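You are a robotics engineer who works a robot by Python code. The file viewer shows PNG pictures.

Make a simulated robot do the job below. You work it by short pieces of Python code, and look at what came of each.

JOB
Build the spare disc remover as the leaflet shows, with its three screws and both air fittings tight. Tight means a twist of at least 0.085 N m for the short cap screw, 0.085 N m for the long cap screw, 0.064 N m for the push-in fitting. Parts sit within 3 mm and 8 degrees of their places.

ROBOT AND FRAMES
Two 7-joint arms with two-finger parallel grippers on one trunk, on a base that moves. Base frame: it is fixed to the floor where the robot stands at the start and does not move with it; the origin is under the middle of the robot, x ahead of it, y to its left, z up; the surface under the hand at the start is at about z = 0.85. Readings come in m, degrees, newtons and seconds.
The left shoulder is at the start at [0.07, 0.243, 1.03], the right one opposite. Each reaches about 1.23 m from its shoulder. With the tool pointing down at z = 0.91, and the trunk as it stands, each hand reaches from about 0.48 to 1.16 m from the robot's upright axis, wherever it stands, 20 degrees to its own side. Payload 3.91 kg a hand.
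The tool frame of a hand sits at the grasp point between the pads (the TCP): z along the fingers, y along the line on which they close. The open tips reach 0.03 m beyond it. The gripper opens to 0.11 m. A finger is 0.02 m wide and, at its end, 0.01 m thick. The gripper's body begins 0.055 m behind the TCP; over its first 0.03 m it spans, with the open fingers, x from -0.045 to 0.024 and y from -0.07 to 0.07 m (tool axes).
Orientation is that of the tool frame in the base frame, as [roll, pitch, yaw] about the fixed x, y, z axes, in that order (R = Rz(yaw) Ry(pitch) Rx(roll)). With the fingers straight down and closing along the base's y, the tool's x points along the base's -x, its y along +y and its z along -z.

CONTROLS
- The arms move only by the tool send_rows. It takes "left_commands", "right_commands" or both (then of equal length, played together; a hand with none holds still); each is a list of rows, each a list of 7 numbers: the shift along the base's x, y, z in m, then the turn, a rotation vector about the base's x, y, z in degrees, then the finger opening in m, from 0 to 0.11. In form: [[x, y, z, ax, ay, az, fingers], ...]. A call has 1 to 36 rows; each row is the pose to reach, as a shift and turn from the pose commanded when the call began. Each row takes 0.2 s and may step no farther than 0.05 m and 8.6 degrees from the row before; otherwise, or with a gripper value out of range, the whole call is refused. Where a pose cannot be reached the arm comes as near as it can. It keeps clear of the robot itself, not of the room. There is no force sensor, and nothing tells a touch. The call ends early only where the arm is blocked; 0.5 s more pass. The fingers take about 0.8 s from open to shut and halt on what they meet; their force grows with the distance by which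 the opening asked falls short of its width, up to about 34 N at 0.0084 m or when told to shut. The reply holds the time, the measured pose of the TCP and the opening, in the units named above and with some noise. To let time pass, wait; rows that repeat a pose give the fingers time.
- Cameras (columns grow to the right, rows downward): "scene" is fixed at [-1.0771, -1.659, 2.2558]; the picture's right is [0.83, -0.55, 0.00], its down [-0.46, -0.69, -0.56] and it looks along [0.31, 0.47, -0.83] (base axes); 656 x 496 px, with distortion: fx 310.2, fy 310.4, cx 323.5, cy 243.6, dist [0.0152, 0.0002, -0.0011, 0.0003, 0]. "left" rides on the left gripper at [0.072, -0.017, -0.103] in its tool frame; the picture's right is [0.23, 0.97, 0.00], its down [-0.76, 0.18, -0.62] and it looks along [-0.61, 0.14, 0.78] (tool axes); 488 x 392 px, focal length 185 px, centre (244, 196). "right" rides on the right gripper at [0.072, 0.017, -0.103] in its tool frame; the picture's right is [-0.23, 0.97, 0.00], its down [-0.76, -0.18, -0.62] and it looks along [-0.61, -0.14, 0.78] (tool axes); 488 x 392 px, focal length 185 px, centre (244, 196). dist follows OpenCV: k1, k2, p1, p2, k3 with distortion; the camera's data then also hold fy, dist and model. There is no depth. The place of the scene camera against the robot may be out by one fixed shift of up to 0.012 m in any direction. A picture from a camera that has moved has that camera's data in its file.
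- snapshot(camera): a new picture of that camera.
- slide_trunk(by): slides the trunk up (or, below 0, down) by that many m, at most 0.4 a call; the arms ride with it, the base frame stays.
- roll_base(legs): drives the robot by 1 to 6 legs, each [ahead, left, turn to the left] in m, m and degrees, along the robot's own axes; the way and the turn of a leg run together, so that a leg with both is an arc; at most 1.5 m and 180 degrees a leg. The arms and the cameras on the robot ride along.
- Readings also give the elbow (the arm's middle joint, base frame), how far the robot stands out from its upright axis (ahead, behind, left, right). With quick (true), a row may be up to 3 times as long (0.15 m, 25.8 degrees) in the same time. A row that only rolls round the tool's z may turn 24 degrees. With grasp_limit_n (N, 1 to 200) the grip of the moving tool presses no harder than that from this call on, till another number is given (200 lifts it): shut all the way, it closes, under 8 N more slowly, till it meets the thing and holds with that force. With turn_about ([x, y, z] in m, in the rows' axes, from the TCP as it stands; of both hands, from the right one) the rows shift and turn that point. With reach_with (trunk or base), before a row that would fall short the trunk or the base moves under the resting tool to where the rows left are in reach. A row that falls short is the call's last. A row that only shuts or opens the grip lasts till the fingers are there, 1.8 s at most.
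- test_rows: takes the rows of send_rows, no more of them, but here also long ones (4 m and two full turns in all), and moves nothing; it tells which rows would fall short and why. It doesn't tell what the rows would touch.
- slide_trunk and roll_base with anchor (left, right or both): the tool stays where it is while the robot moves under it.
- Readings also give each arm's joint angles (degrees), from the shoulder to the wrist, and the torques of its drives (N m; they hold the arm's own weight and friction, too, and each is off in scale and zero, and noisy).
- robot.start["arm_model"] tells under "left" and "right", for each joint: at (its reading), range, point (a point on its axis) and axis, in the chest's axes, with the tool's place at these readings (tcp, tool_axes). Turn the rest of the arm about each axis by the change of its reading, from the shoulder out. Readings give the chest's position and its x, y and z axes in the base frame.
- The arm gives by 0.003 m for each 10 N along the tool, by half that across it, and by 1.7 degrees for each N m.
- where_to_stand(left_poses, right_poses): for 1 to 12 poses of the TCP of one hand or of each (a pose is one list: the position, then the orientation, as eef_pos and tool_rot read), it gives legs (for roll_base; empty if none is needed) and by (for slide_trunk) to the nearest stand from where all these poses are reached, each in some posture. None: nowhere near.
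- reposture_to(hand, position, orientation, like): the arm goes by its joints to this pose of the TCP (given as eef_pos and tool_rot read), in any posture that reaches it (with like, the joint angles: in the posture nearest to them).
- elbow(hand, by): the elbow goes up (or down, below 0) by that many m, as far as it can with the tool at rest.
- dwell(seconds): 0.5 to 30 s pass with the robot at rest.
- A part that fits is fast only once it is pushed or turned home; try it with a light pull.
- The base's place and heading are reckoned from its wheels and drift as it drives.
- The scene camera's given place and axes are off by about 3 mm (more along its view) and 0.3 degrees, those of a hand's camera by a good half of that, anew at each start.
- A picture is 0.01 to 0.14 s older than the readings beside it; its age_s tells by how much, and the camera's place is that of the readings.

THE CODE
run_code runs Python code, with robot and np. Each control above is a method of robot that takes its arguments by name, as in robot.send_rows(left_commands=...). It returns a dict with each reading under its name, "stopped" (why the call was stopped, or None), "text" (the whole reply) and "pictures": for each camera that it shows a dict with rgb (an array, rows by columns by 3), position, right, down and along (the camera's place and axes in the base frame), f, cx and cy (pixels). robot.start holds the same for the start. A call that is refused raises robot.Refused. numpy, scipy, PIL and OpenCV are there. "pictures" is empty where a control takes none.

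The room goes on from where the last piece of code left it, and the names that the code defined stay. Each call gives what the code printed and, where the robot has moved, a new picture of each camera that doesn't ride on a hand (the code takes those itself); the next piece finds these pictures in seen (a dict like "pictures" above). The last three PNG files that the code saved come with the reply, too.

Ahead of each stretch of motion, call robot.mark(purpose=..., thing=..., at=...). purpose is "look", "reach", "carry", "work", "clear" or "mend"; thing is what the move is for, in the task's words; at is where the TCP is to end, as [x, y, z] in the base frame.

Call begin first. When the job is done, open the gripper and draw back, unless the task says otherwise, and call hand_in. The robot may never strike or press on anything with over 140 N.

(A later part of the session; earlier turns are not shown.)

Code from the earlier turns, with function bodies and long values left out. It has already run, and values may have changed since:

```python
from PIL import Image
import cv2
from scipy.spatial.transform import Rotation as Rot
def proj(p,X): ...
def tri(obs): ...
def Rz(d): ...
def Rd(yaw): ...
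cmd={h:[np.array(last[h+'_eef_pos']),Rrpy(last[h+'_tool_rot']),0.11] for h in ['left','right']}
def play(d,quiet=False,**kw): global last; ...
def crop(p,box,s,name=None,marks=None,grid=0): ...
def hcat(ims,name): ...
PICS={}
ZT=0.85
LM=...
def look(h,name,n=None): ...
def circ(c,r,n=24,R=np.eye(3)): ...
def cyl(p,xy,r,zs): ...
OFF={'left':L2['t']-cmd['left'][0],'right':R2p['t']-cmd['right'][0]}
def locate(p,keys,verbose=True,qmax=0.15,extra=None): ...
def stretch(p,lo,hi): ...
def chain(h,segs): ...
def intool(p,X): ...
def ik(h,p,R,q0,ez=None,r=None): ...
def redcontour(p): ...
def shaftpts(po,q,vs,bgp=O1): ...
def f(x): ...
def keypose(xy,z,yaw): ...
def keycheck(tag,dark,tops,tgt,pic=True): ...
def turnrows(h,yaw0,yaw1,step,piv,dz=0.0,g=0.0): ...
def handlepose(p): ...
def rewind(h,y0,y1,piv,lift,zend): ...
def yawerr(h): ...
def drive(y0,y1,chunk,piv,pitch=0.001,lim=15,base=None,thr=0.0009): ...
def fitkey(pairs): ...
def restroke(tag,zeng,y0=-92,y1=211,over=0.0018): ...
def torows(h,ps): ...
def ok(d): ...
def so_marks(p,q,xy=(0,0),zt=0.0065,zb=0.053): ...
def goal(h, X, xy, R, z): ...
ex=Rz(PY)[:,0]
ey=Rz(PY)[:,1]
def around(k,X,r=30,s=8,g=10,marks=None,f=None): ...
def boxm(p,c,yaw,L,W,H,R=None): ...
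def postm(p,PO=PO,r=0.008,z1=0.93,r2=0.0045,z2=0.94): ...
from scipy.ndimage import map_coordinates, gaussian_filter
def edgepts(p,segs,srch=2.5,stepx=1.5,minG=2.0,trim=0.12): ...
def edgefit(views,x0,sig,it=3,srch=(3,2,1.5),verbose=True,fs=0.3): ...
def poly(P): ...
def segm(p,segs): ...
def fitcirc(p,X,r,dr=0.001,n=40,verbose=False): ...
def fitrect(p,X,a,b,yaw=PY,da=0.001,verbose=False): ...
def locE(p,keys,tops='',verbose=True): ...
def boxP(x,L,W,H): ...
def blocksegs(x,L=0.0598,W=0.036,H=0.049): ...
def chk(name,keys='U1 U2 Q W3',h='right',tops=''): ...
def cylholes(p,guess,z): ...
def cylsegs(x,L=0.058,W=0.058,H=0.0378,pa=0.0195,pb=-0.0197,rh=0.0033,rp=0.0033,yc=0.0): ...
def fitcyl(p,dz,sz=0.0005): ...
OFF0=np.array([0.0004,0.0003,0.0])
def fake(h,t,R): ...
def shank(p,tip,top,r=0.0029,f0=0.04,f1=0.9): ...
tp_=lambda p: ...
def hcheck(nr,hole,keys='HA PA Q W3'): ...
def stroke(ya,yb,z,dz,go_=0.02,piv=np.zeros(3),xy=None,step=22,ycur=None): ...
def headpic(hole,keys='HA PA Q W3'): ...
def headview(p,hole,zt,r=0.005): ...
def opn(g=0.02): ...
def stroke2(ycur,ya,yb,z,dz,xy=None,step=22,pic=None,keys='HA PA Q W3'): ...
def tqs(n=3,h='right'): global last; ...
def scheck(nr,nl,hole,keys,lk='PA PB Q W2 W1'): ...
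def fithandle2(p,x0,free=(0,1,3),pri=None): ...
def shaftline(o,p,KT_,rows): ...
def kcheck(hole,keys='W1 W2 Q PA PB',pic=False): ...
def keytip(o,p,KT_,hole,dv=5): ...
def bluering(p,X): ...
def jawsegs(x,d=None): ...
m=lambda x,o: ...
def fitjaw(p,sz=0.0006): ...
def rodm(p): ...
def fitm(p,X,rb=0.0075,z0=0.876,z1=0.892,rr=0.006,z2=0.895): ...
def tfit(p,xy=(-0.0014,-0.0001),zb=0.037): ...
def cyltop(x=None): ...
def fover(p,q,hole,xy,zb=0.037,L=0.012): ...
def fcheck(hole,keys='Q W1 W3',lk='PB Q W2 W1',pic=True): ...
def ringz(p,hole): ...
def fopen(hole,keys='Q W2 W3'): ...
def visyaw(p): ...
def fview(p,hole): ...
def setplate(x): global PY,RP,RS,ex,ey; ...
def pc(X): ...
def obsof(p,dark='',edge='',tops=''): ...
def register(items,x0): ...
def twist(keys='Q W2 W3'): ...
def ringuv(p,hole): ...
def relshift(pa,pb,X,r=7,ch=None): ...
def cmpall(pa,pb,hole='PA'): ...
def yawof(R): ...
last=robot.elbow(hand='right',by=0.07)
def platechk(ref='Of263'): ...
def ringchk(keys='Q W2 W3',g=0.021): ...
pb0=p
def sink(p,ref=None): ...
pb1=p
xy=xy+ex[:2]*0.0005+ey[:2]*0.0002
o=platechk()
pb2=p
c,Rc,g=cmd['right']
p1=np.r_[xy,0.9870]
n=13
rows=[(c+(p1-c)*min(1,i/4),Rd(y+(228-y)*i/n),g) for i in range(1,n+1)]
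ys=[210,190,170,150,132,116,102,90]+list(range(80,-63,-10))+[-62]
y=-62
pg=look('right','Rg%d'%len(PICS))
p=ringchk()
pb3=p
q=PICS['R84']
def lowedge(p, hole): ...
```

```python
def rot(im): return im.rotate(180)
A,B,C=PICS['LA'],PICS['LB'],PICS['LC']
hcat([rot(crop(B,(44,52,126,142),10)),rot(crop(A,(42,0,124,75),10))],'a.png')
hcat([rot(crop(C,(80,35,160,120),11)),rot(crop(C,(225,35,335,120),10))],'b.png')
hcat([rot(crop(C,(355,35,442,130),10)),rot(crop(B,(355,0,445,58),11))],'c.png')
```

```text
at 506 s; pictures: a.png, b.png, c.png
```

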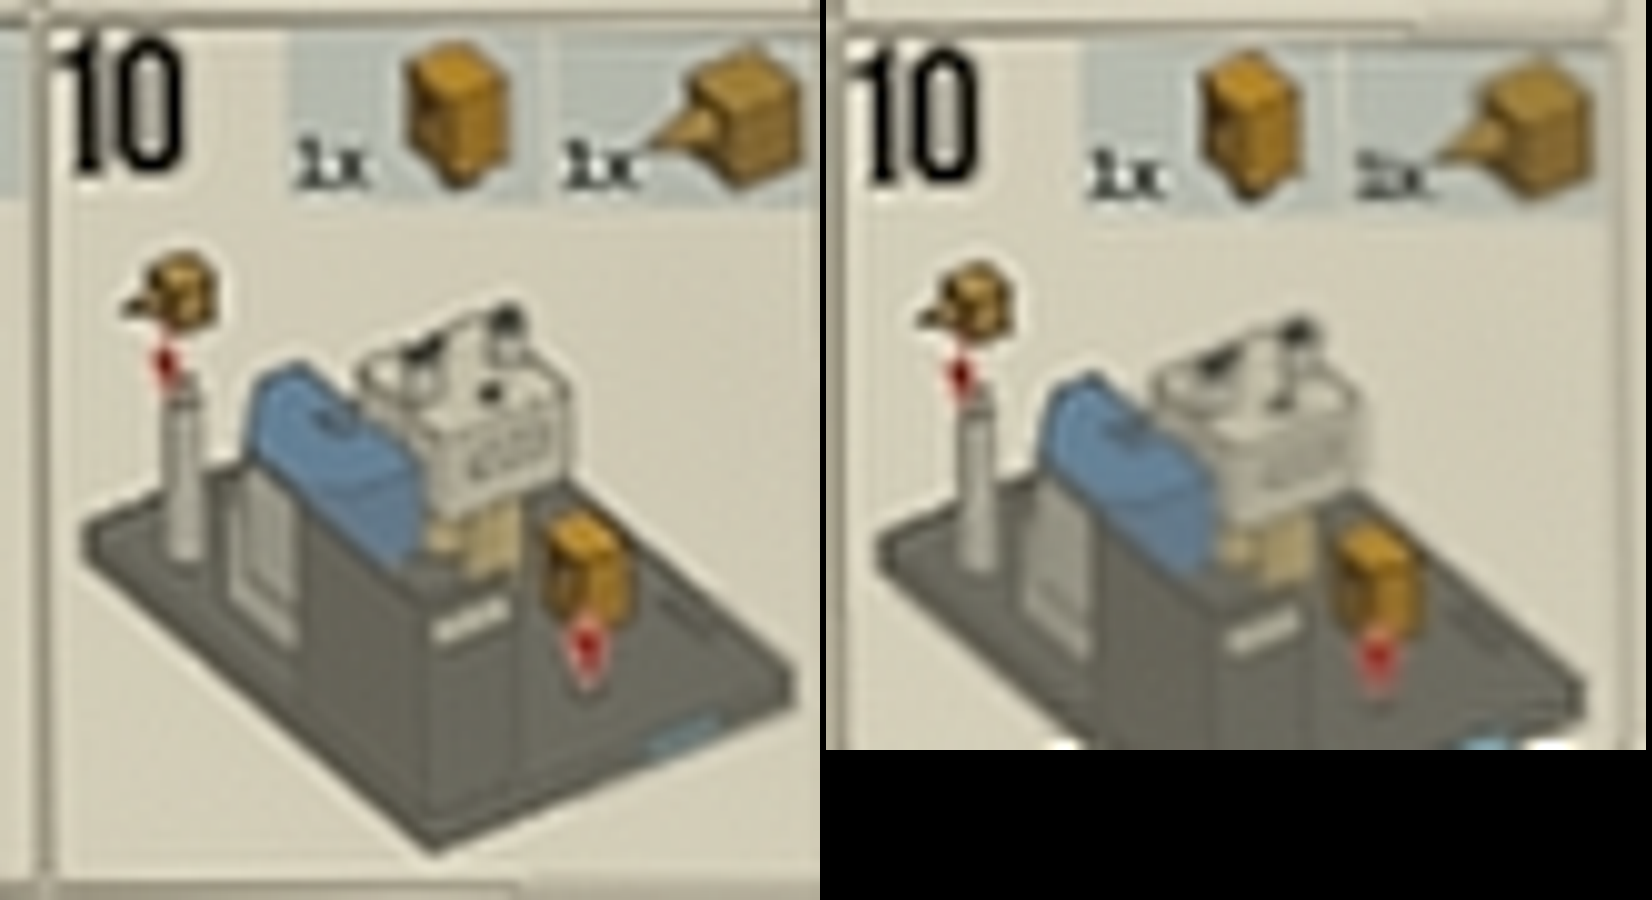

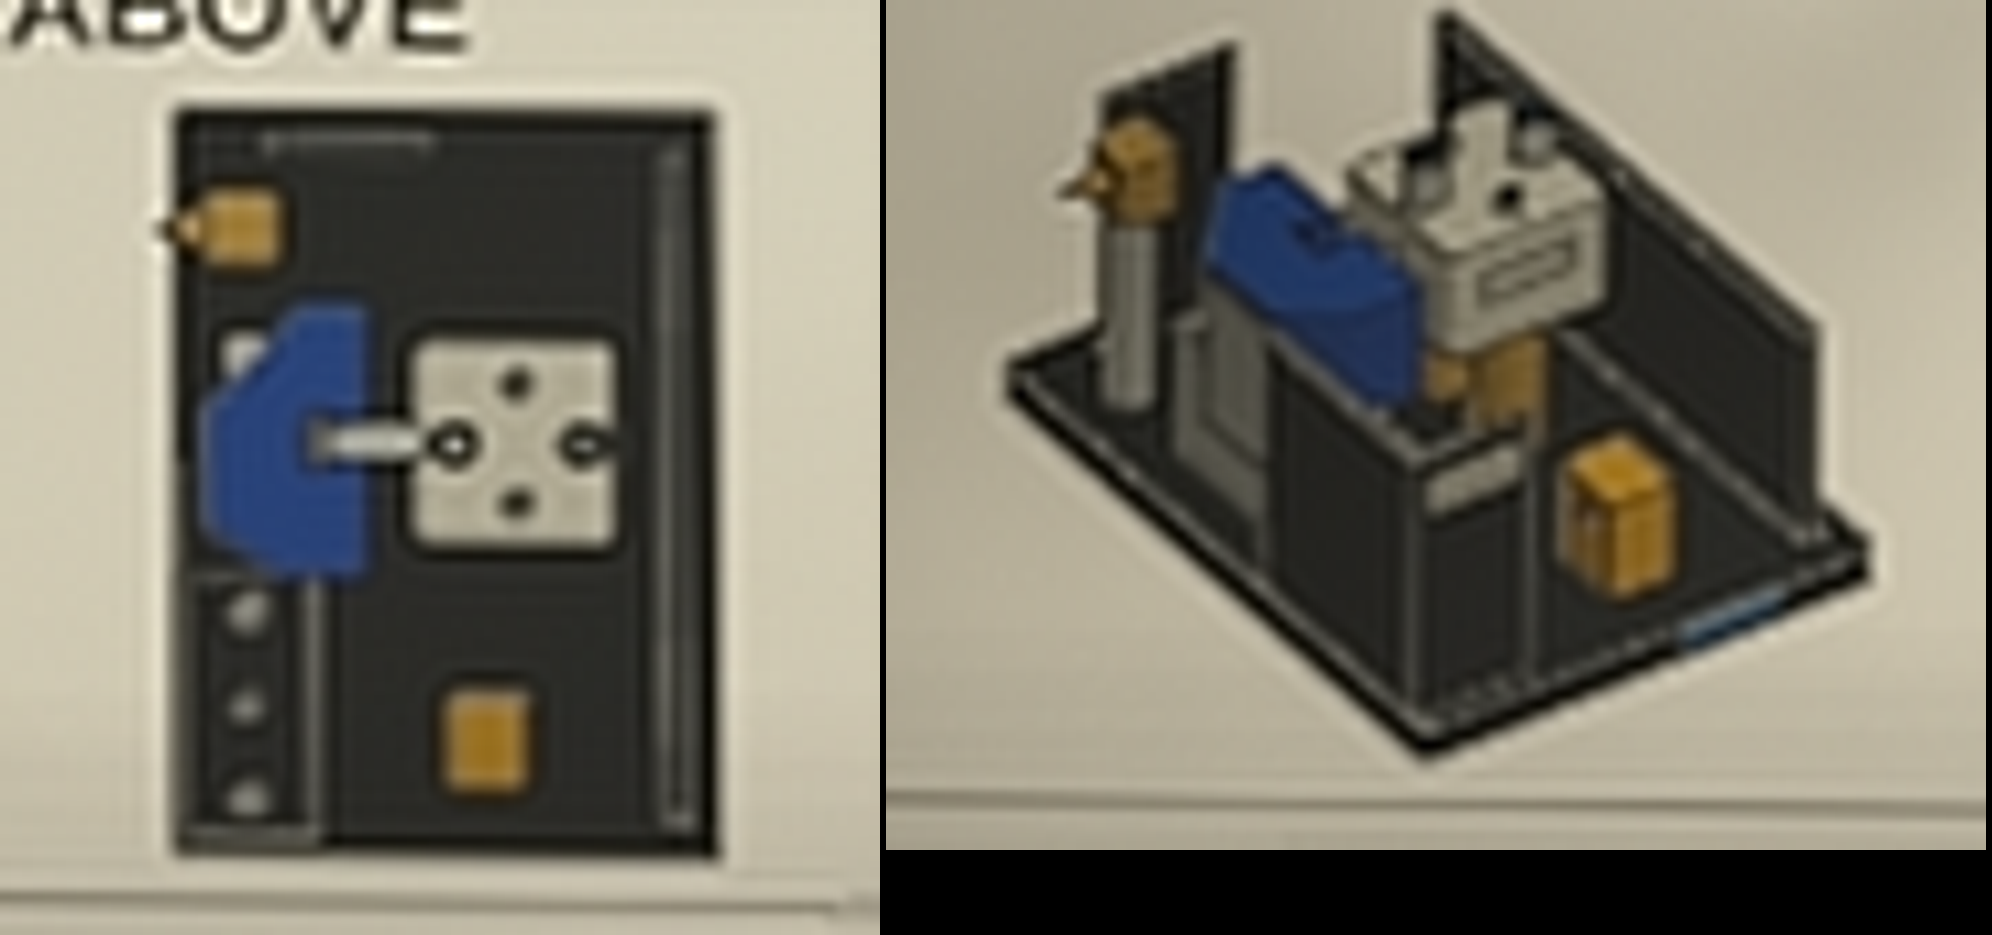

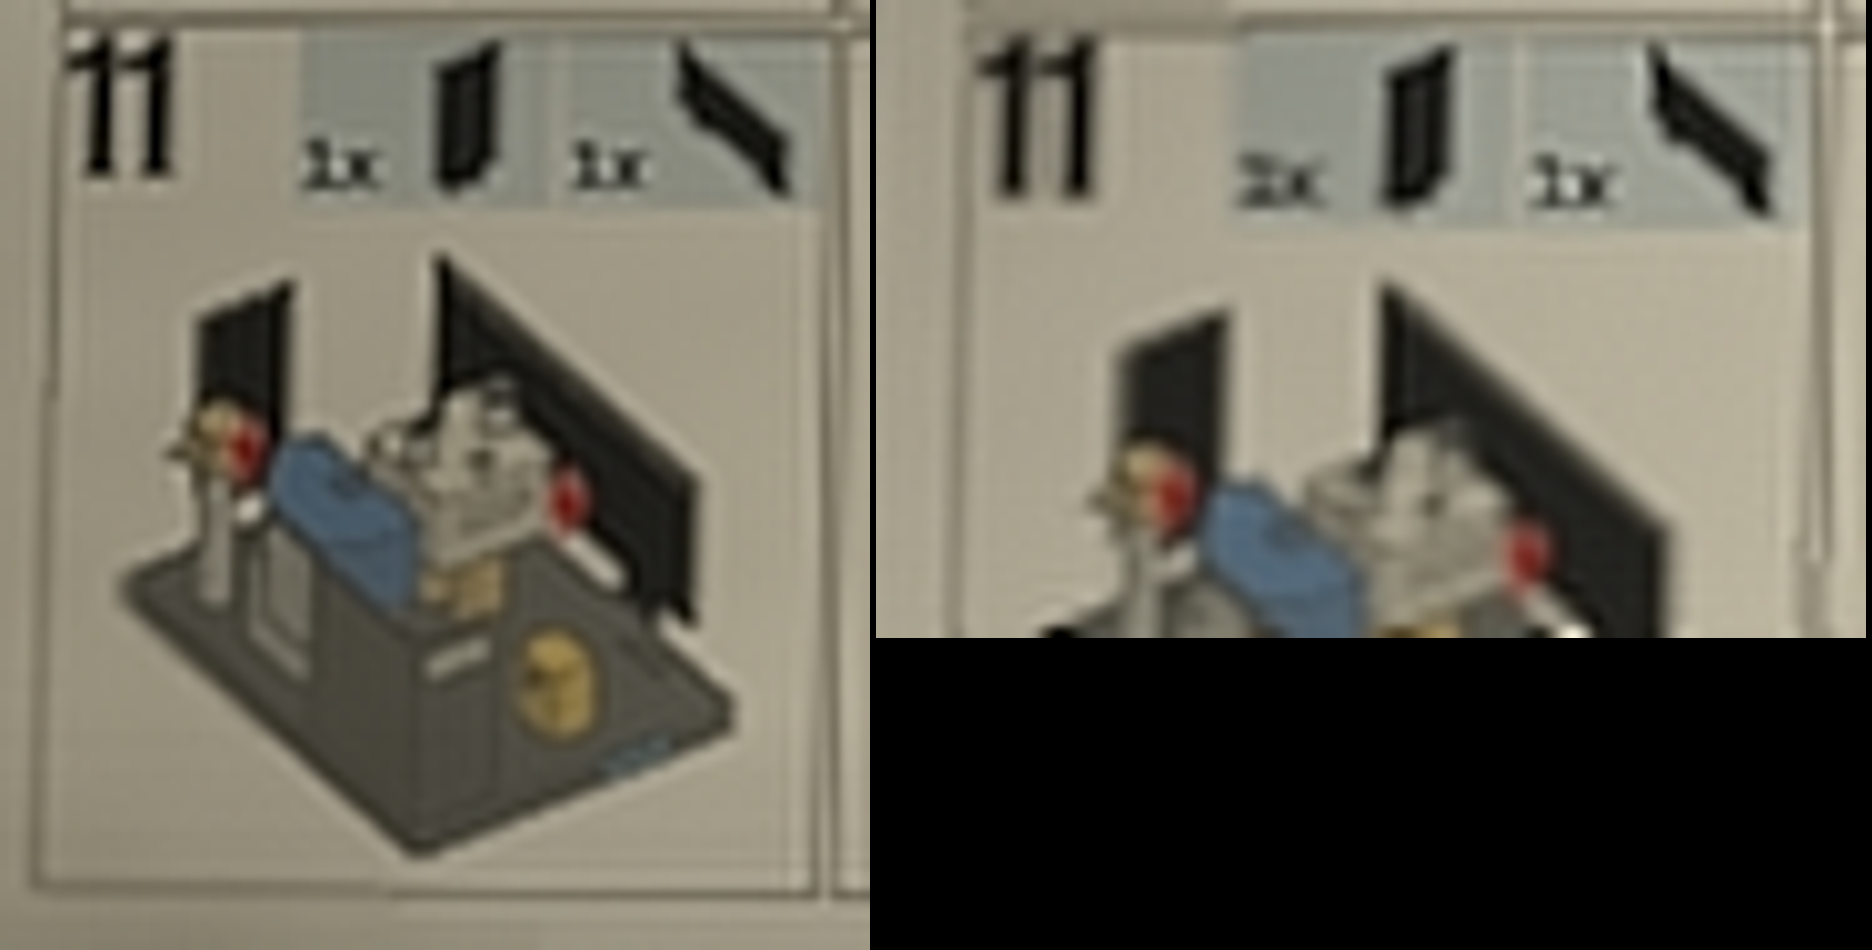

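```python
S=np.array([0.383,-0.505,0.897])
hcat([around(k,S,r=38,s=6) for k in ['R47','R69','R81','R82']],'a.png')
hcat([crop(PICS['R85'],(150,0,250,70),8,grid=10),crop(PICS['R86'],(135,0,235,70),8,grid=10)],'b.png')
```

```text
at 506 s; pictures: a.png, b.png
```

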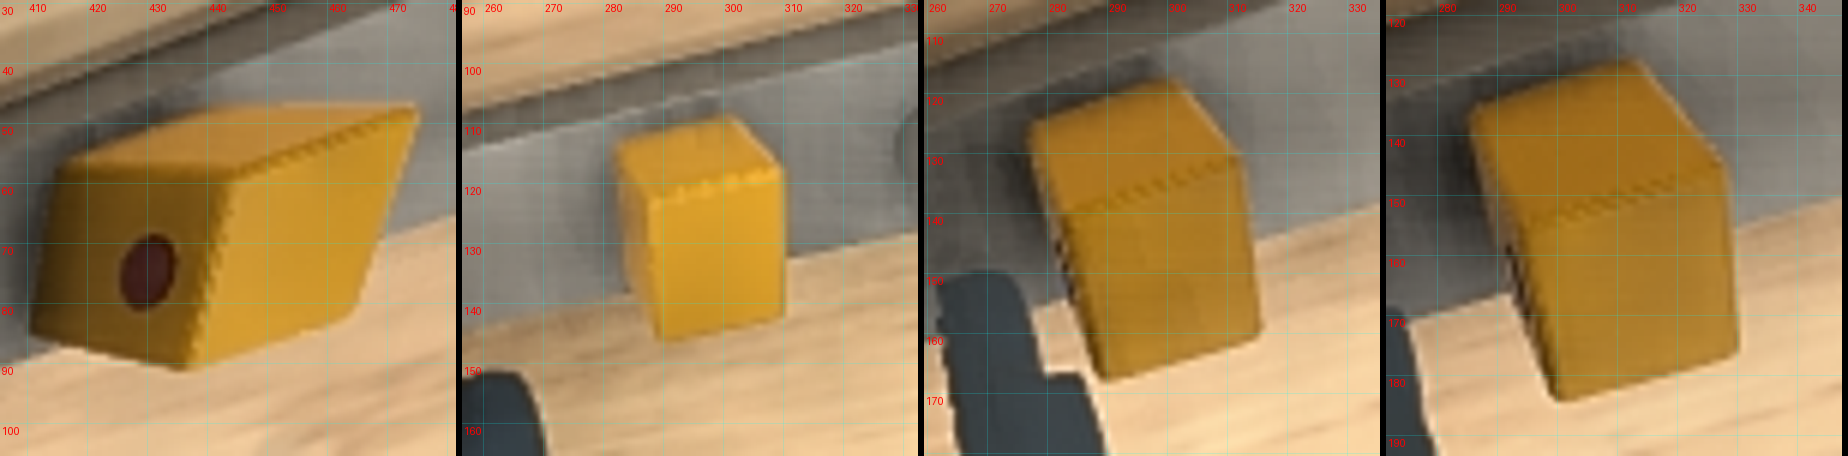

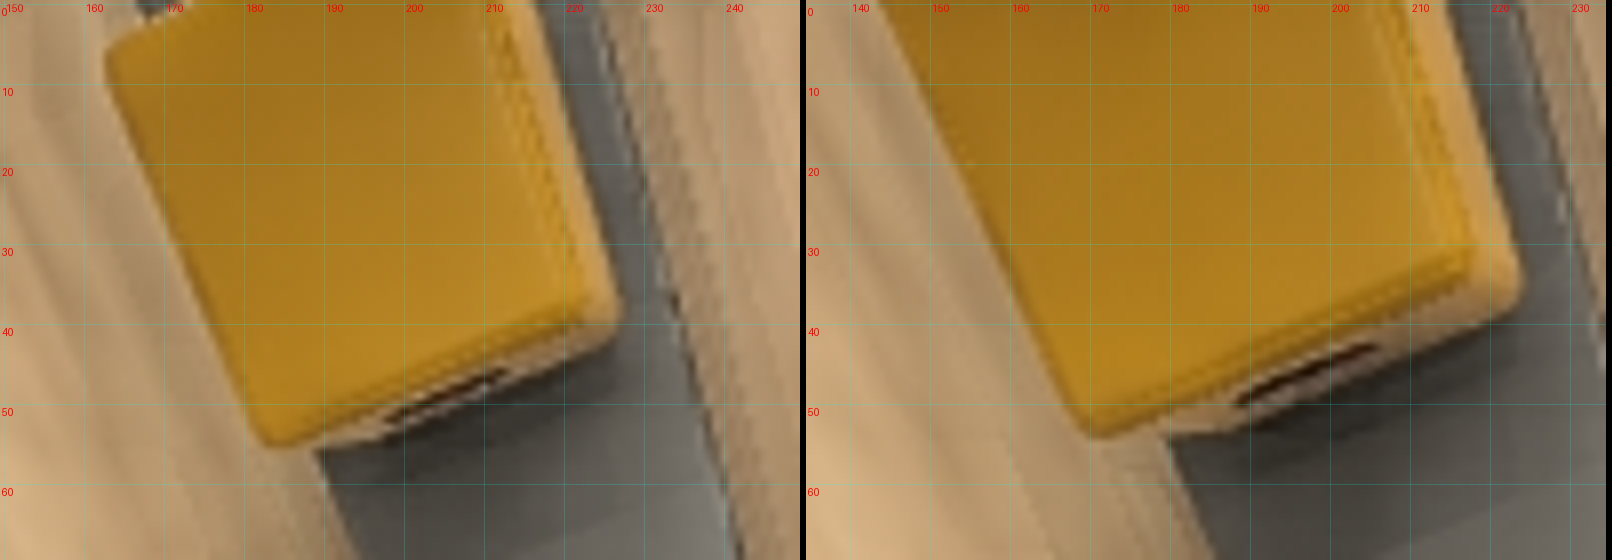

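```python
from scipy.spatial import ConvexHull
def corners(x,r=0.0):  # x: top centre xyz, yaw, tilt a,b, L,W,H
    R=Rz(x[3])@Rot.from_rotvec(np.radians([x[4],x[5],0])).as_matrix(); L,W,H=x[6:9]
    q=np.array([[1,1],[1,-1],[-1,-1],[-1,1]])*[L/2-r,W/2-r]
    return x[:3]+np.r_[np.c_[q,-r*np.ones(4)],np.c_[q,-(H-r)*np.ones(4)]]@R.T
def hullidx(p,x,r):
    hv=ConvexHull(proj(p,corners(x,r))).vertices; return list(zip(hv,np.roll(hv,-1)))
def hullsegs(p,x,idx,r):
    P=corners(x,r); C=P.mean(0); S=[]
    for i,j in idx:
        n=np.cross(P[i]-p['position'],P[j]-p['position']); n/=np.linalg.norm(n); n*=np.sign(n@(P[i]-C)); S.append((P[i]+n*r,P[j]+n*r))
    return S
def boxfit(ps,x0,sig,r=0.0015,skip=None,srch=(4,2,1.5)):
    x=np.array(x0,float)
    for rnd in range(2):
        V=[]
        for p in ps:
            idx=[e for e in hullidx(p,x,r) if not(skip and skip(p,e))]
            V.append((p,lambda z,p=p,idx=idx:hullsegs(p,z,idx,r)))
        x=edgefit(V,x,sig,srch=srch if rnd==0 else (1.5,),verbose=rnd==1)
    return x,V
ks=['R47','R68','R69','R81','R82','R85']
xs,V=boxfit([PICS[k] for k in ks],[0.383,-0.505,0.914,-13.4,0,0,0.030,0.024,0.038],[.003,.003,.003,3,0.01,0.01,.004,.004,.004])
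print(np.round(xs,4))
hcat([around(k,S,r=38,s=6,g=0,marks=segm(PICS[k],m(xs))) for k,(p_,m) in list(zip(ks,V))[:1]+list(zip(ks,V))[2:5]],'a.png')
N=np.array([0.52,-0.015,0.86]); good=[]
for k,p in PICS.items():
    d=N-p['position']
    if d@p['along']>0:
        u,v=proj(p,N)
        if 25<u<463 and 20<v<200: good.append((round(np.linalg.norm(d),3),k,int(u),int(v),np.round(p['position'],2).tolist()))
for g in sorted(good)[:60]: print(g)
```

```text
edgefit n [108, 57, 66, 86, 98, 81] med res 0.33
[ 3.83500e-01 -5.03000e-01  9.11200e-01 -1.32347e+01  6.50000e-03
  4.00000e-03  2.54000e-02  2.13000e-02  3.34000e-02]
(np.float64(0.19), 'N2', 174, 163, [0.43, 0.04, 1.02])
(np.float64(0.204), 'R18', 414, 121, [0.63, -0.1, 1.01])
(np.float64(0.206), 'N8', 118, 148, [0.44, 0.09, 1.02])
(np.float64(0.206), 'R17', 412, 121, [0.63, -0.1, 1.01])
(np.float64(0.214), 'R16', 402, 116, [0.63, -0.1, 1.02])
(np.float64(0.219), 'R15', 396, 115, [0.63, -0.11, 1.03])
(np.float64(0.222), 'GA', 37, 136, [0.45, 0.14, 1.0])
(np.float64(0.23), 'N1', 186, 141, [0.43, 0.04, 1.06])
(np.float64(0.242), 'K6', 326, 146, [0.62, -0.1, 1.06])
(np.float64(0.252), 'K5', 323, 142, [0.62, -0.1, 1.07])
(np.float64(0.257), 'O12', 320, 59, [0.43, -0.16, 1.05])
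(np.float64(0.258), 'O10', 319, 58, [0.43, -0.16, 1.05])
(np.float64(0.258), 'O11', 319, 57, [0.43, -0.16, 1.05])
(np.float64(0.258), 'O5', 317, 61, [0.42, -0.16, 1.05])
(np.float64(0.258), 'O6', 317, 61, [0.42, -0.16, 1.05])
(np.float64(0.258), 'O7', 319, 58, [0.43, -0.16, 1.05])
(np.float64(0.258), 'O9', 320, 58, [0.43, -0.16, 1.05])
(np.float64(0.258), 'Ok1', 317, 61, [0.42, -0.16, 1.05])
(np.float64(0.258), 'Ok10', 317, 61, [0.42, -0.16, 1.05])
(np.float64(0.258), 'Ok11', 317, 61, [0.42, -0.16, 1.05])
(np.float64(0.258), 'Ok12', 317, 61, [0.42, -0.16, 1.05])
(np.float64(0.258), 'Ok14', 316, 61, [0.42, -0.16, 1.05])
(np.float64(0.258), 'Ok17', 317, 61, [0.42, -0.16, 1.05])
(np.float64(0.258), 'Ok20a', 317, 61, [0.42, -0.16, 1.05])
(np.float64(0.258), 'Ok22', 317, 61, [0.42, -0.16, 1.05])
(np.float64(0.258), 'Ok5', 317, 61, [0.42, -0.16, 1.05])
(np.float64(0.258), 'Ok6', 317, 61, [0.42, -0.16, 1.05])
(np.float64(0.258), 'Ok7', 317, 61, [0.42, -0.16, 1.05])
(np.float64(0.258), 'Ok8', 317, 61, [0.42, -0.16, 1.05])
(np.float64(0.258), 'Ok9', 317, 61, [0.42, -0.16, 1.05])
(np.float64(0.259), 'O1', 317, 61, [0.42, -0.16, 1.05])
(np.float64(0.259), 'O2', 316, 61, [0.42, -0.16, 1.05])
(np.float64(0.259), 'O3', 317, 61, [0.42, -0.16, 1.05])
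(np.float64(0.259), 'O4', 317, 61, [0.42, -0.16, 1.05])
(np.float64(0.259), 'O8', 320, 58, [0.43, -0.16, 1.05])
(np.float64(0.259), 'Ok13', 316, 61, [0.42, -0.16, 1.05])
(np.float64(0.259), 'Ok16', 316, 61, [0.42, -0.16, 1.05])
(np.float64(0.259), 'Ok18', 317, 61, [0.42, -0.16, 1.05])
(np.float64(0.259), 'Ok19', 317, 61, [0.42, -0.16, 1.05])
(np.float64(0.259), 'Ok2', 316, 61, [0.42, -0.16, 1.05])
(np.float64(0.259), 'Ok20b', 317, 61, [0.42, -0.16, 1.05])
(np.float64(0.259), 'Ok23', 317, 61, [0.42, -0.16, 1.05])
(np.float64(0.259), 'Ok24', 316, 61, [0.42, -0.16, 1.05])
(np.float64(0.259), 'Ok3', 317, 61, [0.42, -0.16, 1.05])
(np.float64(0.259), 'Ok4', 316, 61, [0.42, -0.16, 1.05])
(np.float64(0.261), 'O13', 379, 49, [0.41, -0.16, 1.05])
(np.float64(0.261), 'O14', 379, 49, [0.41, -0.16, 1.05])
(np.float64(0.261), 'O15', 379, 49, [0.41, -0.16, 1.05])
(np.float64(0.261), 'O18', 379, 49, [0.41, -0.16, 1.05])
(np.float64(0.261), 'O20', 379, 49, [0.41, -0.16, 1.05])
(np.float64(0.261), 'O22', 380, 49, [0.42, -0.16, 1.05])
(np.float64(0.261), 'O23', 379, 49, [0.41, -0.16, 1.05])
(np.float64(0.261), 'O24', 379, 49, [0.41, -0.16, 1.05])
(np.float64(0.261), 'O25', 379, 49, [0.41, -0.16, 1.05])
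(np.float64(0.261), 'O28', 380, 49, [0.41, -0.16, 1.05])
(np.float64(0.261), 'O29', 378, 50, [0.41, -0.16, 1.05])
(np.float64(0.261), 'Of231', 380, 49, [0.41, -0.16, 1.05])
(np.float64(0.261), 'Of233', 380, 49, [0.41, -0.16, 1.05])
(np.float64(0.261), 'Of236', 380, 49, [0.41, -0.16, 1.05])
(np.float64(0.262), 'O16', 378, 48, [0.41, -0.16, 1.05])
at 506 s; pictures: a.png
```

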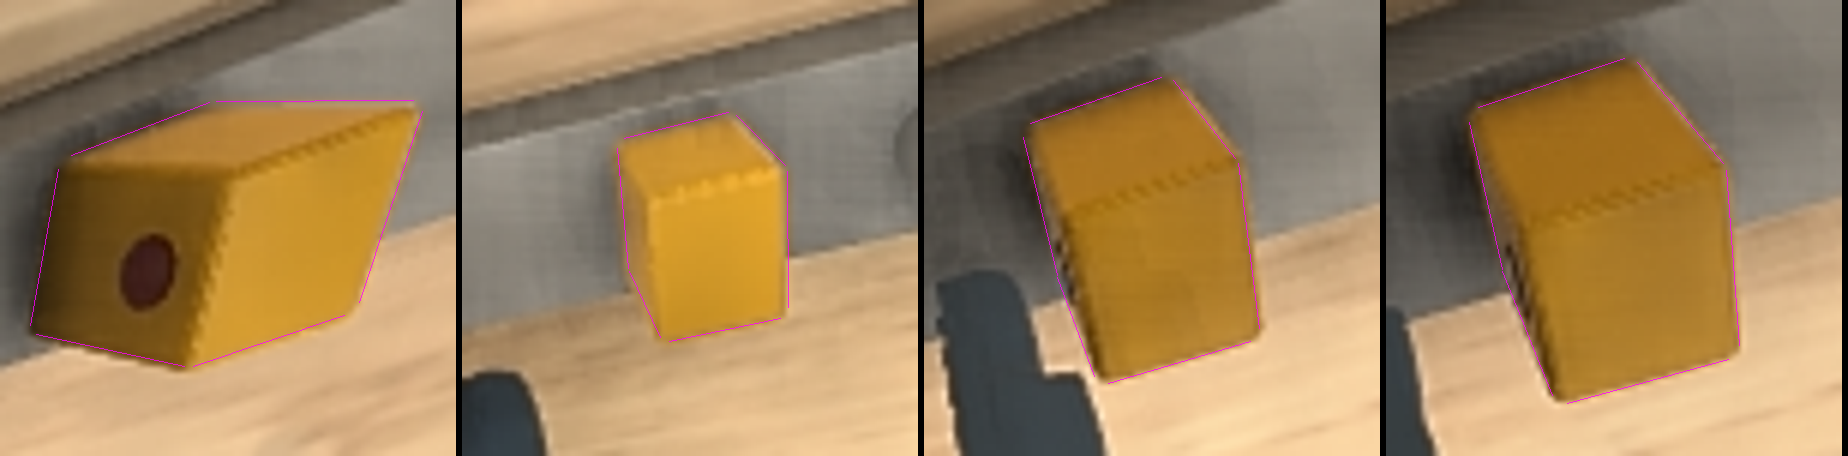

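```python
ks=['N2','R18','R15','K6']
hcat([around(k,N,r=38,s=6) for k in ks],'a.png')
ks=['O12','O30','Rf270','N8']
hcat([around(k,N,r=38,s=6) for k in ks],'b.png')
print([(k,int(u),int(v),d) for d,k,u,v,_ in sorted(good) if k[0] not in 'O'][:40])
```

```text
[('N2', 174, 163, np.float64(0.19)), ('R18', 414, 121, np.float64(0.204)), ('N8', 118, 148, np.float64(0.206)), ('R17', 412, 121, np.float64(0.206)), ('R16', 402, 116, np.float64(0.214)), ('R15', 396, 115, np.float64(0.219)), ('GA', 37, 136, np.float64(0.222)), ('N1', 186, 141, np.float64(0.23)), ('K6', 326, 146, np.float64(0.242)), ('K5', 323, 142, np.float64(0.252)), ('K4', 318, 141, np.float64(0.264)), ('Rk24', 144, 131, np.float64(0.294)), ('Rk19', 145, 130, np.float64(0.295)), ('Rk5', 143, 119, np.float64(0.295)), ('Rk11', 145, 131, np.float64(0.296)), ('Rk8', 146, 132, np.float64(0.297)), ('R79', 451, 112, np.float64(0.301)), ('R80', 451, 112, np.float64(0.301)), ('Rg247', 32, 53, np.float64(0.31)), ('Rk12', 173, 169, np.float64(0.312)), ('Rk13', 172, 169, np.float64(0.312)), ('R24', 351, 102, np.float64(0.314)), ('R78', 434, 107, np.float64(0.316)), ('Rk2', 178, 173, np.float64(0.317)), ('Rk1', 179, 172, np.float64(0.32)), ('Rk23', 209, 192, np.float64(0.32)), ('R46', 435, 160, np.float64(0.321)), ('Rk18', 209, 193, np.float64(0.321)), ('R45', 434, 160, np.float64(0.322)), ('R77', 429, 104, np.float64(0.322)), ('Rg248', 53, 111, np.float64(0.322)), ('Rg250', 57, 111, np.float64(0.322)), ('Rk7', 200, 189, np.float64(0.322)), ('Rg249', 55, 112, np.float64(0.323)), ('Rk10', 209, 193, np.float64(0.323)), ('Rk20b', 209, 193, np.float64(0.323)), ('Rk22', 209, 193, np.float64(0.323)), ('Rk14', 210, 193, np.float64(0.324)), ('Rk16', 210, 193, np.float64(0.324)), ('Rk20a', 210, 192, np.float64(0.324))]
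at 506 s; pictures: a.png, b.png
```

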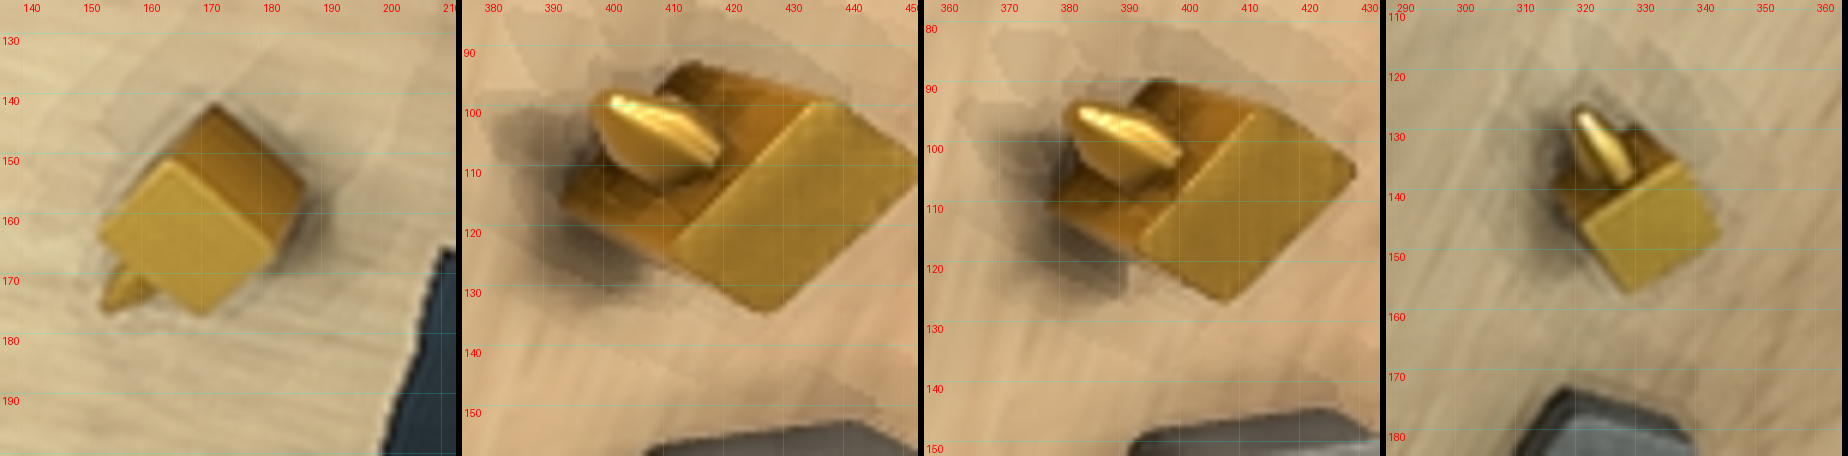

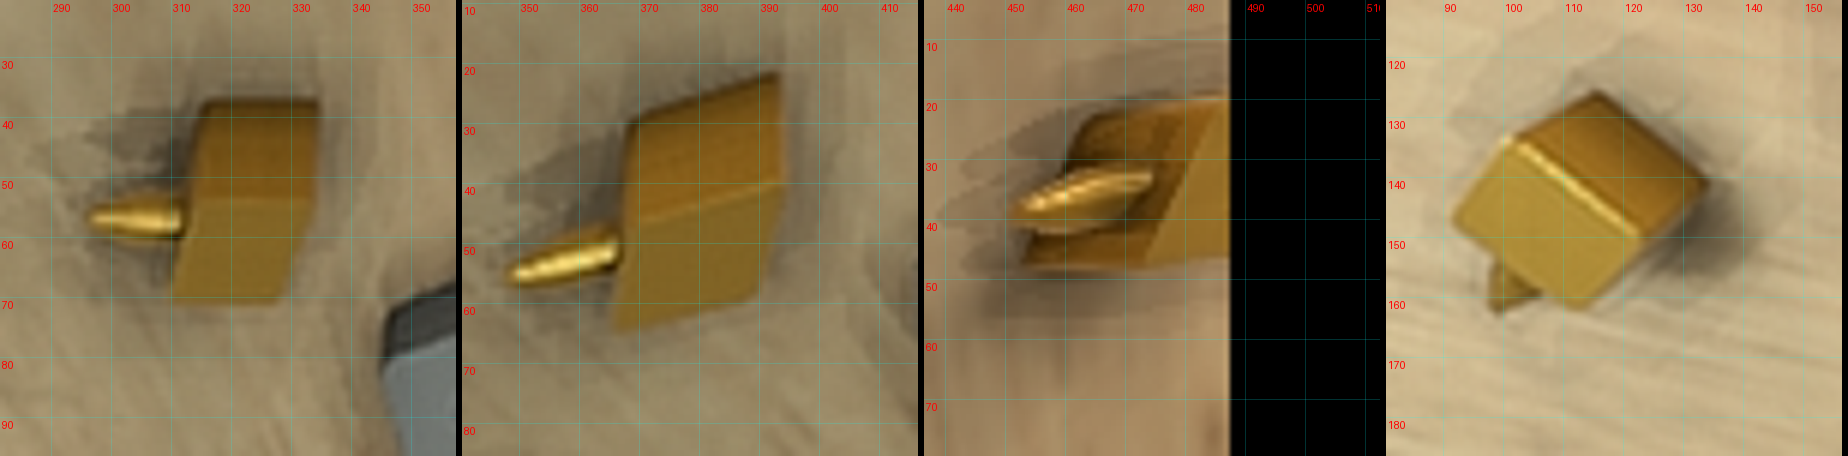

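```python
P=PICS
# top corners: A=(tip side, near robot) B=(tip side, far) C=(back, far) D=(back, near)
obs={'A':[('O12',313.5,53.5),('O30',367.5,47),('R18',435.5,99),('K6',335.5,135),('N2',151,163.5)],
     'B':[('O12',309.7,71.2),('O30',365.3,65),('R18',410,123),('K6',319.5,146.5),('N2',168,177.5)],
     'C':[('O12',328,71.2),('O30',389.5,58.5),('R18',425.7,135),('K6',327,158),('N2',181,166)],
     'D':[('O12',334.3,53.5),('O30',394.5,40),('K6',343,148),('N2',162.5,150.5)],
     'T':[('O12',295.7,56.7),('O30',347.5,55.5),('R18',397.5,99),('K6',319,126),('N2',152,176)]}
NC={}
for k,v in obs.items():
    X,e=tri([(P[n],u,w) for n,u,w in v]); NC[k]=X; print(k,np.round(X*1000,1),e)
Cn=np.mean([NC[k] for k in 'ABCD'],0); d=(NC['A']+NC['B']-NC['C']-NC['D']); print(Cn,np.degrees(np.arctan2(d[1],d[0])),np.linalg.norm(d)/2,np.linalg.norm(NC['B']+NC['C']-NC['A']-NC['D'])/2,NC['T']-Cn)
ks=['N2','R18','R15','K6','O12','O30','N8']
xn,V=boxfit([P[k] for k in ks],[*Cn,np.degrees(np.arctan2(d[1],d[0])),0,0,0.022,0.022,Cn[2]-ZT],[.003,.003,.003,3,0.01,0.01,.003,.003,.002],r=0.0005,srch=(2,1.5))
print(np.round(xn,4))
hcat([around(k,N,r=38,s=6,g=0,marks=segm(P[k],m(xn))) for k,(p_,m) in list(zip(ks,V)) if k in ('N2','R18','O30','K6')],'a.png')
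```

```text
A [517.4 -32.  869.4] [array([-0.6,  0.2]), array([ 0.1, -1.4]), array([-2.3,  0.9]), array([2.1, 0.2]), array([1. , 1.2])]
B [530.7 -19.  870. ] [array([-1.2, -0.5]), array([-0.1, -1.3]), array([-1.2,  2.6]), array([ 2.1, -0.3]), array([1. , 0.9])]
C [517.5  -5.1 869.5] [array([-1. , -0.3]), array([-0.3, -1.2]), array([-0.4,  1.2]), array([1.7, 0.1]), array([1.4, 1. ])]
D [503.9 -18.3 869.7] [array([-0.9,  0.5]), array([-0.3, -2.1]), array([1.9, 0.2]), array([2.1, 1.6])]
T [535.5 -37.6 862.2] [array([-0.9, -0.3]), array([-0.8, -1.2]), array([-0.1,  1.1]), array([1.4, 0.6]), array([1.2, 0.9])]
[ 0.51739196 -0.01862654  0.8696304 ] -46.0107150149634 0.01920295866236344 0.018744508437632933 [ 0.01815228 -0.01895138 -0.00738632]
edgefit n [60, 71, 58, 46, 60, 55, 70] med res 0.24
[ 5.17400e-01 -1.75000e-02  8.70100e-01 -4.52815e+01  6.00000e-04
 -4.00000e-04  1.92000e-02  2.16000e-02  2.25000e-02]
at 506 s; pictures: a.png
```

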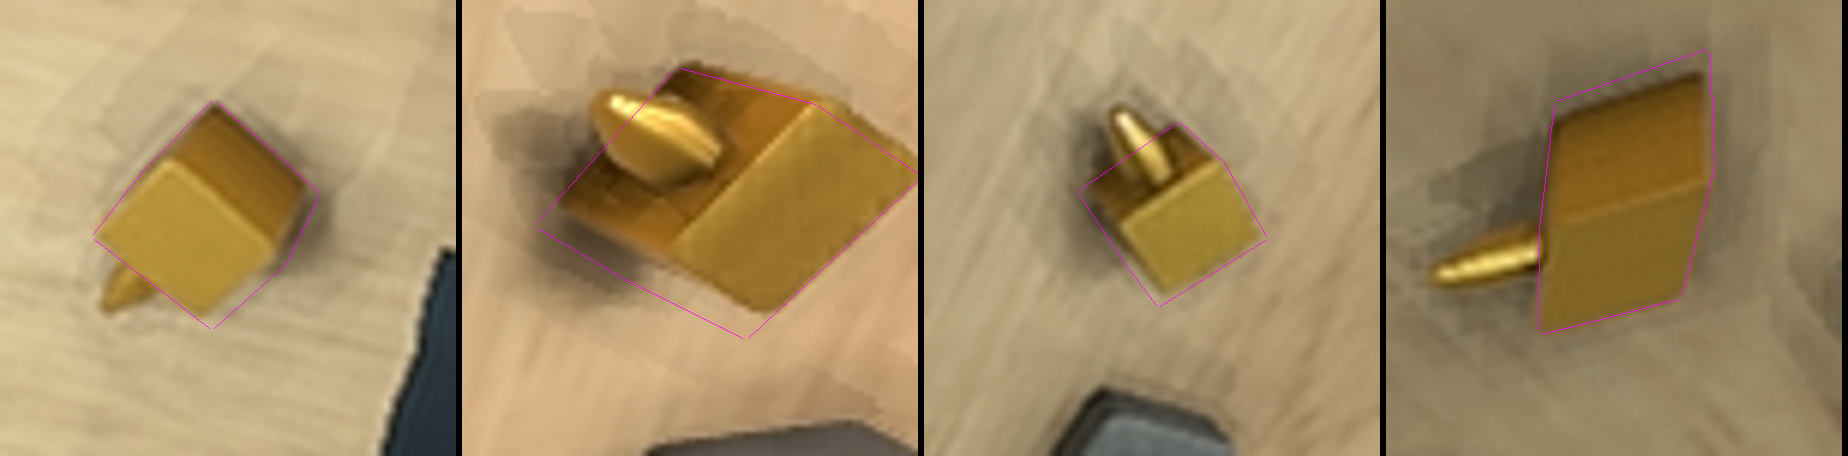

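```python
h='right'; c=cmd[h][0].copy(); OFF['right']=OFF0.copy(); SY=-13.2
hov=goal(h,xs[:3],(-0.001,0),Rd(SY),0.950)
ps=chain(h,[([(c+[0,0,0.028],Rd(-62),0.024),([0.695,-0.20,1.03],Rd(-55),0.03),([0.64,-0.28,1.035],Rd(-45),0.034),([0.53,-0.385,1.03],Rd(-28),0.034),([hov[0]+0.03,hov[1]+0.025,0.99],Rd(-15),0.034),(hov+[0,0,0.014],Rd(SY),0.034),(hov,Rd(SY),0.034)],dict(v=0.035,w=8))])
print(len(ps)); ok({h:ps})
q=np.array(last['right_joint angles'])
for p_,R_,g_ in ps[::3]:
    q,e,el=ik(h,p_,R_,q); print(np.round(p_,3),np.round(q),round(e,2),np.round(el,3))
robot.mark(purpose='reach',thing='orange sensor',at=[float(xs[0]),float(xs[1]),0.929])
play({h:ps}); print(last['right_elbow'])
p=look('right','R87'); o=look('left','O31',48)
x1,V=boxfit([p],xs,[.003,.003,.0005,3,0.01,0.01,1e-5,1e-5,1e-5]); print(np.round(x1,4),np.round(intool(p,x1[:3])*1000,1),yawof(p['R']))
hcat([Image.fromarray(p['rgb']).resize((976,784),Image.BICUBIC),around('R87',x1[:3],r=35,s=10,g=0,marks=segm(p,V[0][1](x1)))],'a.png')
locate(o,'Q W2 W1'.split(),qmax=0.3); u,v=np.round(proj(o,(LM['PA']+LM['PB'])/2)).astype(int)
mk=sum([cyl(o,LM[k],0.0075,[0.9474,0.9639])+cyl(o,LM[k],0.0062,[0.9679]) for k in ('PA','PB')],[])
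hcat([crop(stretch(o,20,220),(u-25,v-14,u+25,v+20),19,marks=mk),crop(stretch(o,20,220),(u-25,v-14,u+25,v+20),19)],'b.png')
```

```text
17
[ 0.715 -0.15   1.007] [  45.   35.  -53.  107.   57. -106.  117.] 0.0 [ 0.412 -0.531  1.083]
[ 0.673 -0.232  1.032] [  43.   46.  -50.  115.   62. -104.  105.] 0.0 [ 0.361 -0.61   1.117]
[ 0.607 -0.311  1.034] [ 38.  58. -48. 123.  66. -99.  93.] 0.0 [ 0.283 -0.688  1.164]
[ 0.533 -0.382  1.03 ] [ 32.  72. -48. 130.  69. -89.  80.] 0.0 [ 0.195 -0.751  1.245]
[ 0.455 -0.445  1.004] [ 26.  87. -52. 134.  69. -73.  69.] 0.0 [ 0.119 -0.782  1.35 ]
[ 0.382 -0.503  0.964] [ 21.  97. -61. 135.  64. -58.  61.] 0.0 [ 0.077 -0.784  1.434]
right pos [ 0.3795 -0.5009  0.9499] err mm [-2.6  2.2 -0.1] rot err [ 0.   0.2 -0. ] open 0.0344 q [20.1, 96.7, -61.2, 135.2, 62.6, -57.5, 61.9] t 509.4
[0.0776, -0.7827, 1.4287]
edgefit n [70] med res 0.16
[ 3.83500e-01 -5.03100e-01  9.10500e-01 -1.31213e+01  7.30000e-03
  3.40000e-03  2.54000e-02  2.13000e-02  3.34000e-02] [-3.4 -1.1 39.2] -13.184905174315432
O31 d [-2.13 -0.83 -0.7  -0.03  0.09 -0.03] t [ 528.3 -126.3 1019.4] {'Q': 0.22, 'W2': 0.2, 'W1': 0.09}
at 509 s; pictures: scene, a.png, b.png
```

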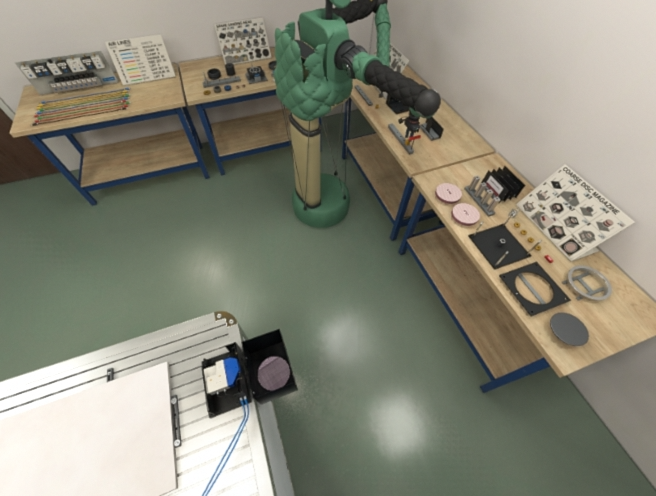

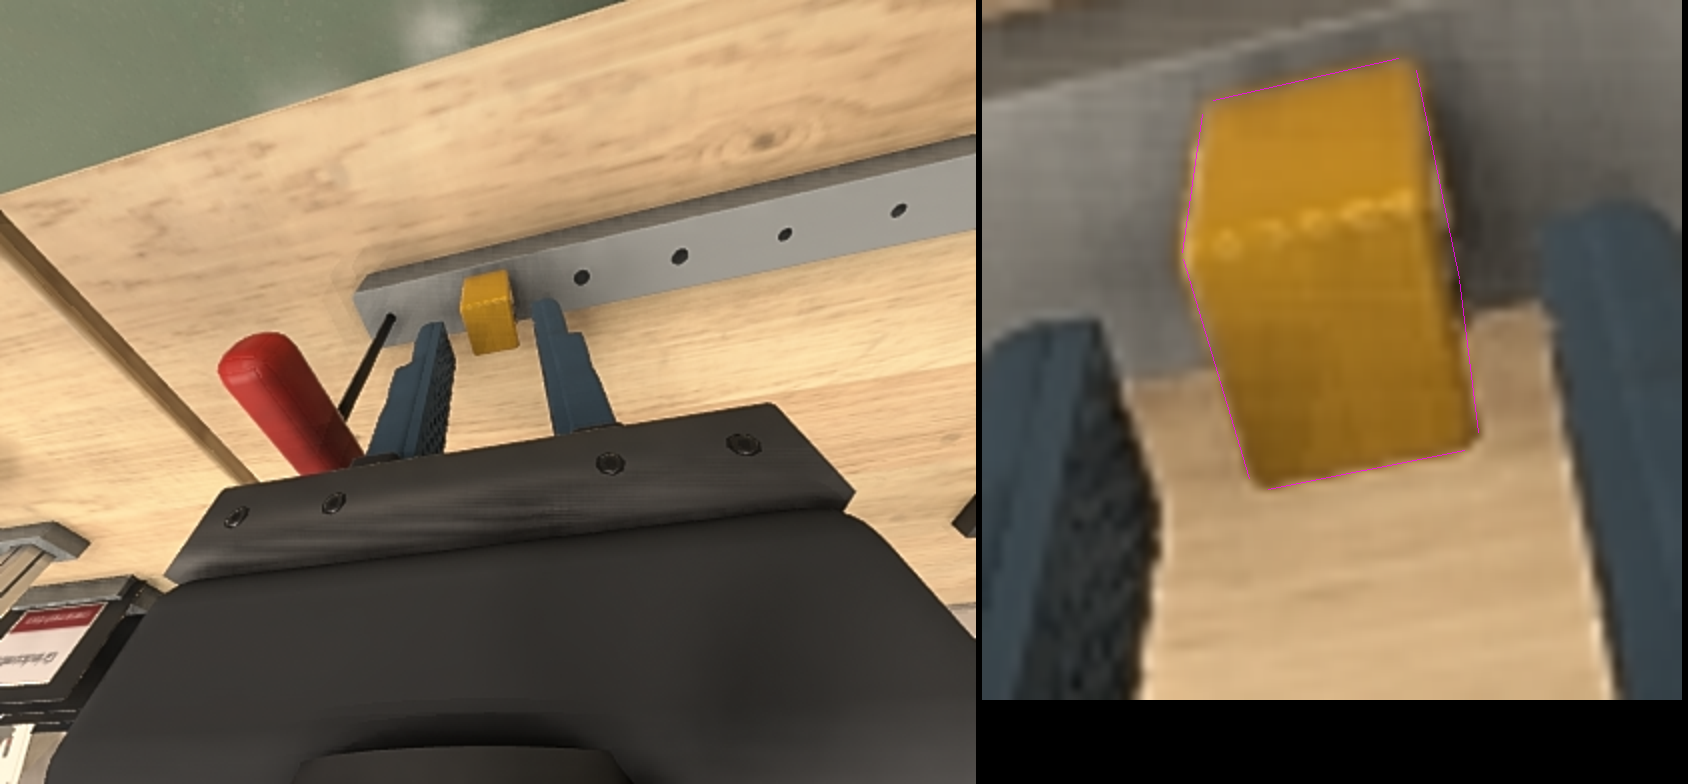

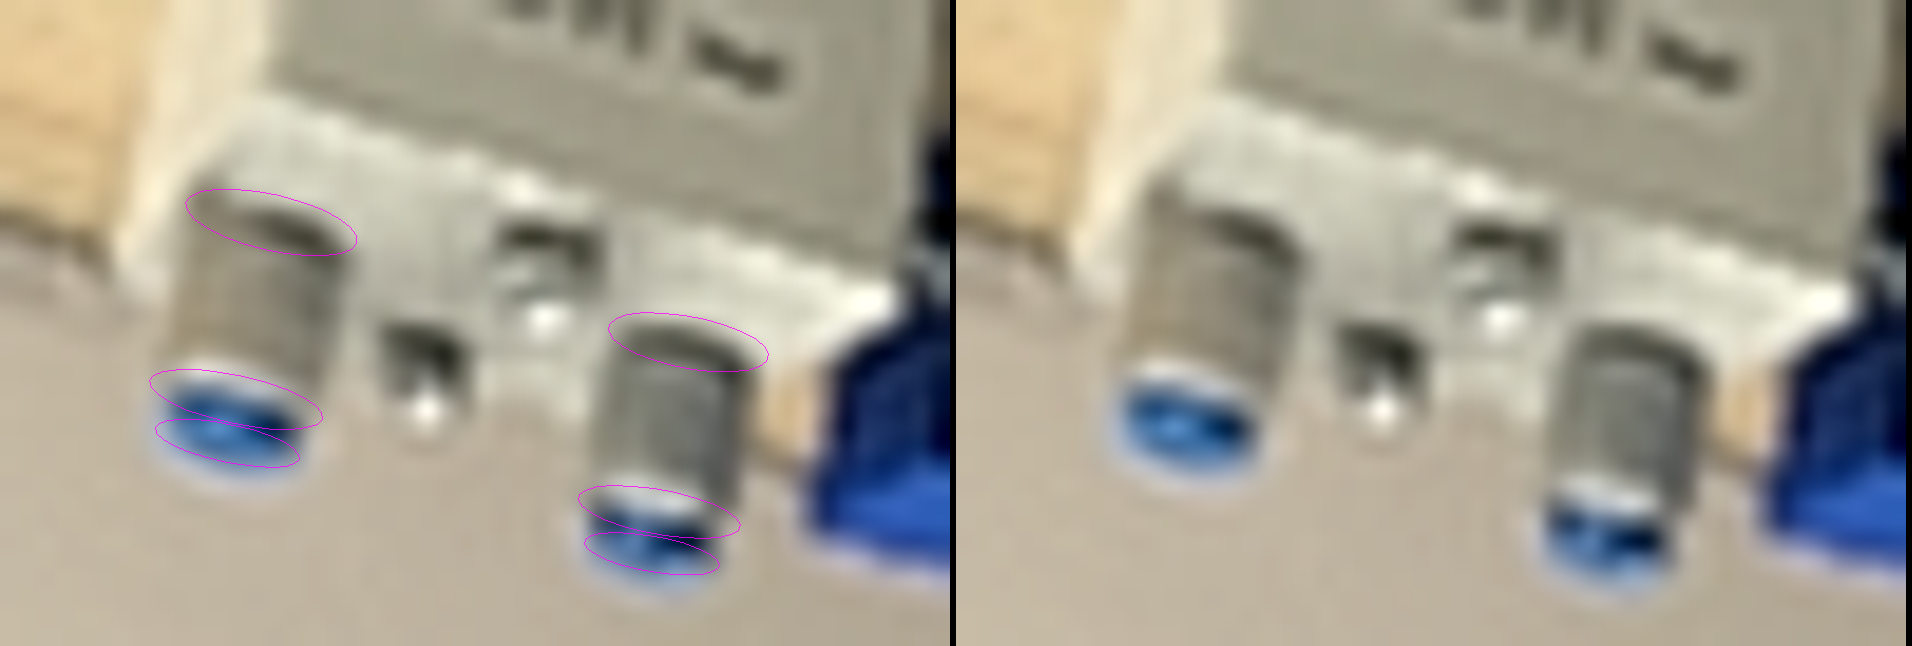

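```python
import matplotlib; matplotlib.use('Agg'); import matplotlib.pyplot as plt
def axprof(o,hole,zs,rf=0.0,w=0.003):
    X=LM[hole]; d=o['position'][:2]-X[:2]; d/=np.linalg.norm(d); s=np.array([-d[1],d[0]]); out=0
    for a in np.linspace(-w,w,7):
        uv=proj(o,np.c_[np.tile(X[:2]+s*a+d*rf,(len(zs),1)),zs])
        out=out+np.stack([map_coordinates(o['raw'][...,c],[uv[:,1],uv[:,0]],order=3) for c in range(3)],1)/7
    return out
zs=np.arange(0.936,0.980,0.0001)
fig,ax=plt.subplots(2,1,figsize=(14,10))
for k in ('PA','PB'):
    I=axprof(o,k,zs); ax[0].plot(zs*1000,I.mean(1),label=k); B=I[:,2]-I[:,0]; ax[1].plot(zs*1000,B,label=k)
    m=zs>0.955; w=np.clip(B[m]-(B[m].max()+np.median(B[-30:]))/2,0,None); print(k,'blue centroid',(w@zs[m])/w.sum(),'half edges',zs[m][w>0][[0,-1]])
ax[0].legend(); ax[0].grid(); ax[1].grid(); plt.savefig('a.png')
```

```text
Traceback (most recent call last):
  File "code243", line 1, in <module>
    import matplotlib; matplotlib.use('Agg'); import matplotlib.pyplot as plt
    ^^^^^^^^^^^^^^^^^
ModuleNotFoundError: No module named 'matplotlib'
at 509 s; pictures: none, as the robot has not moved
```

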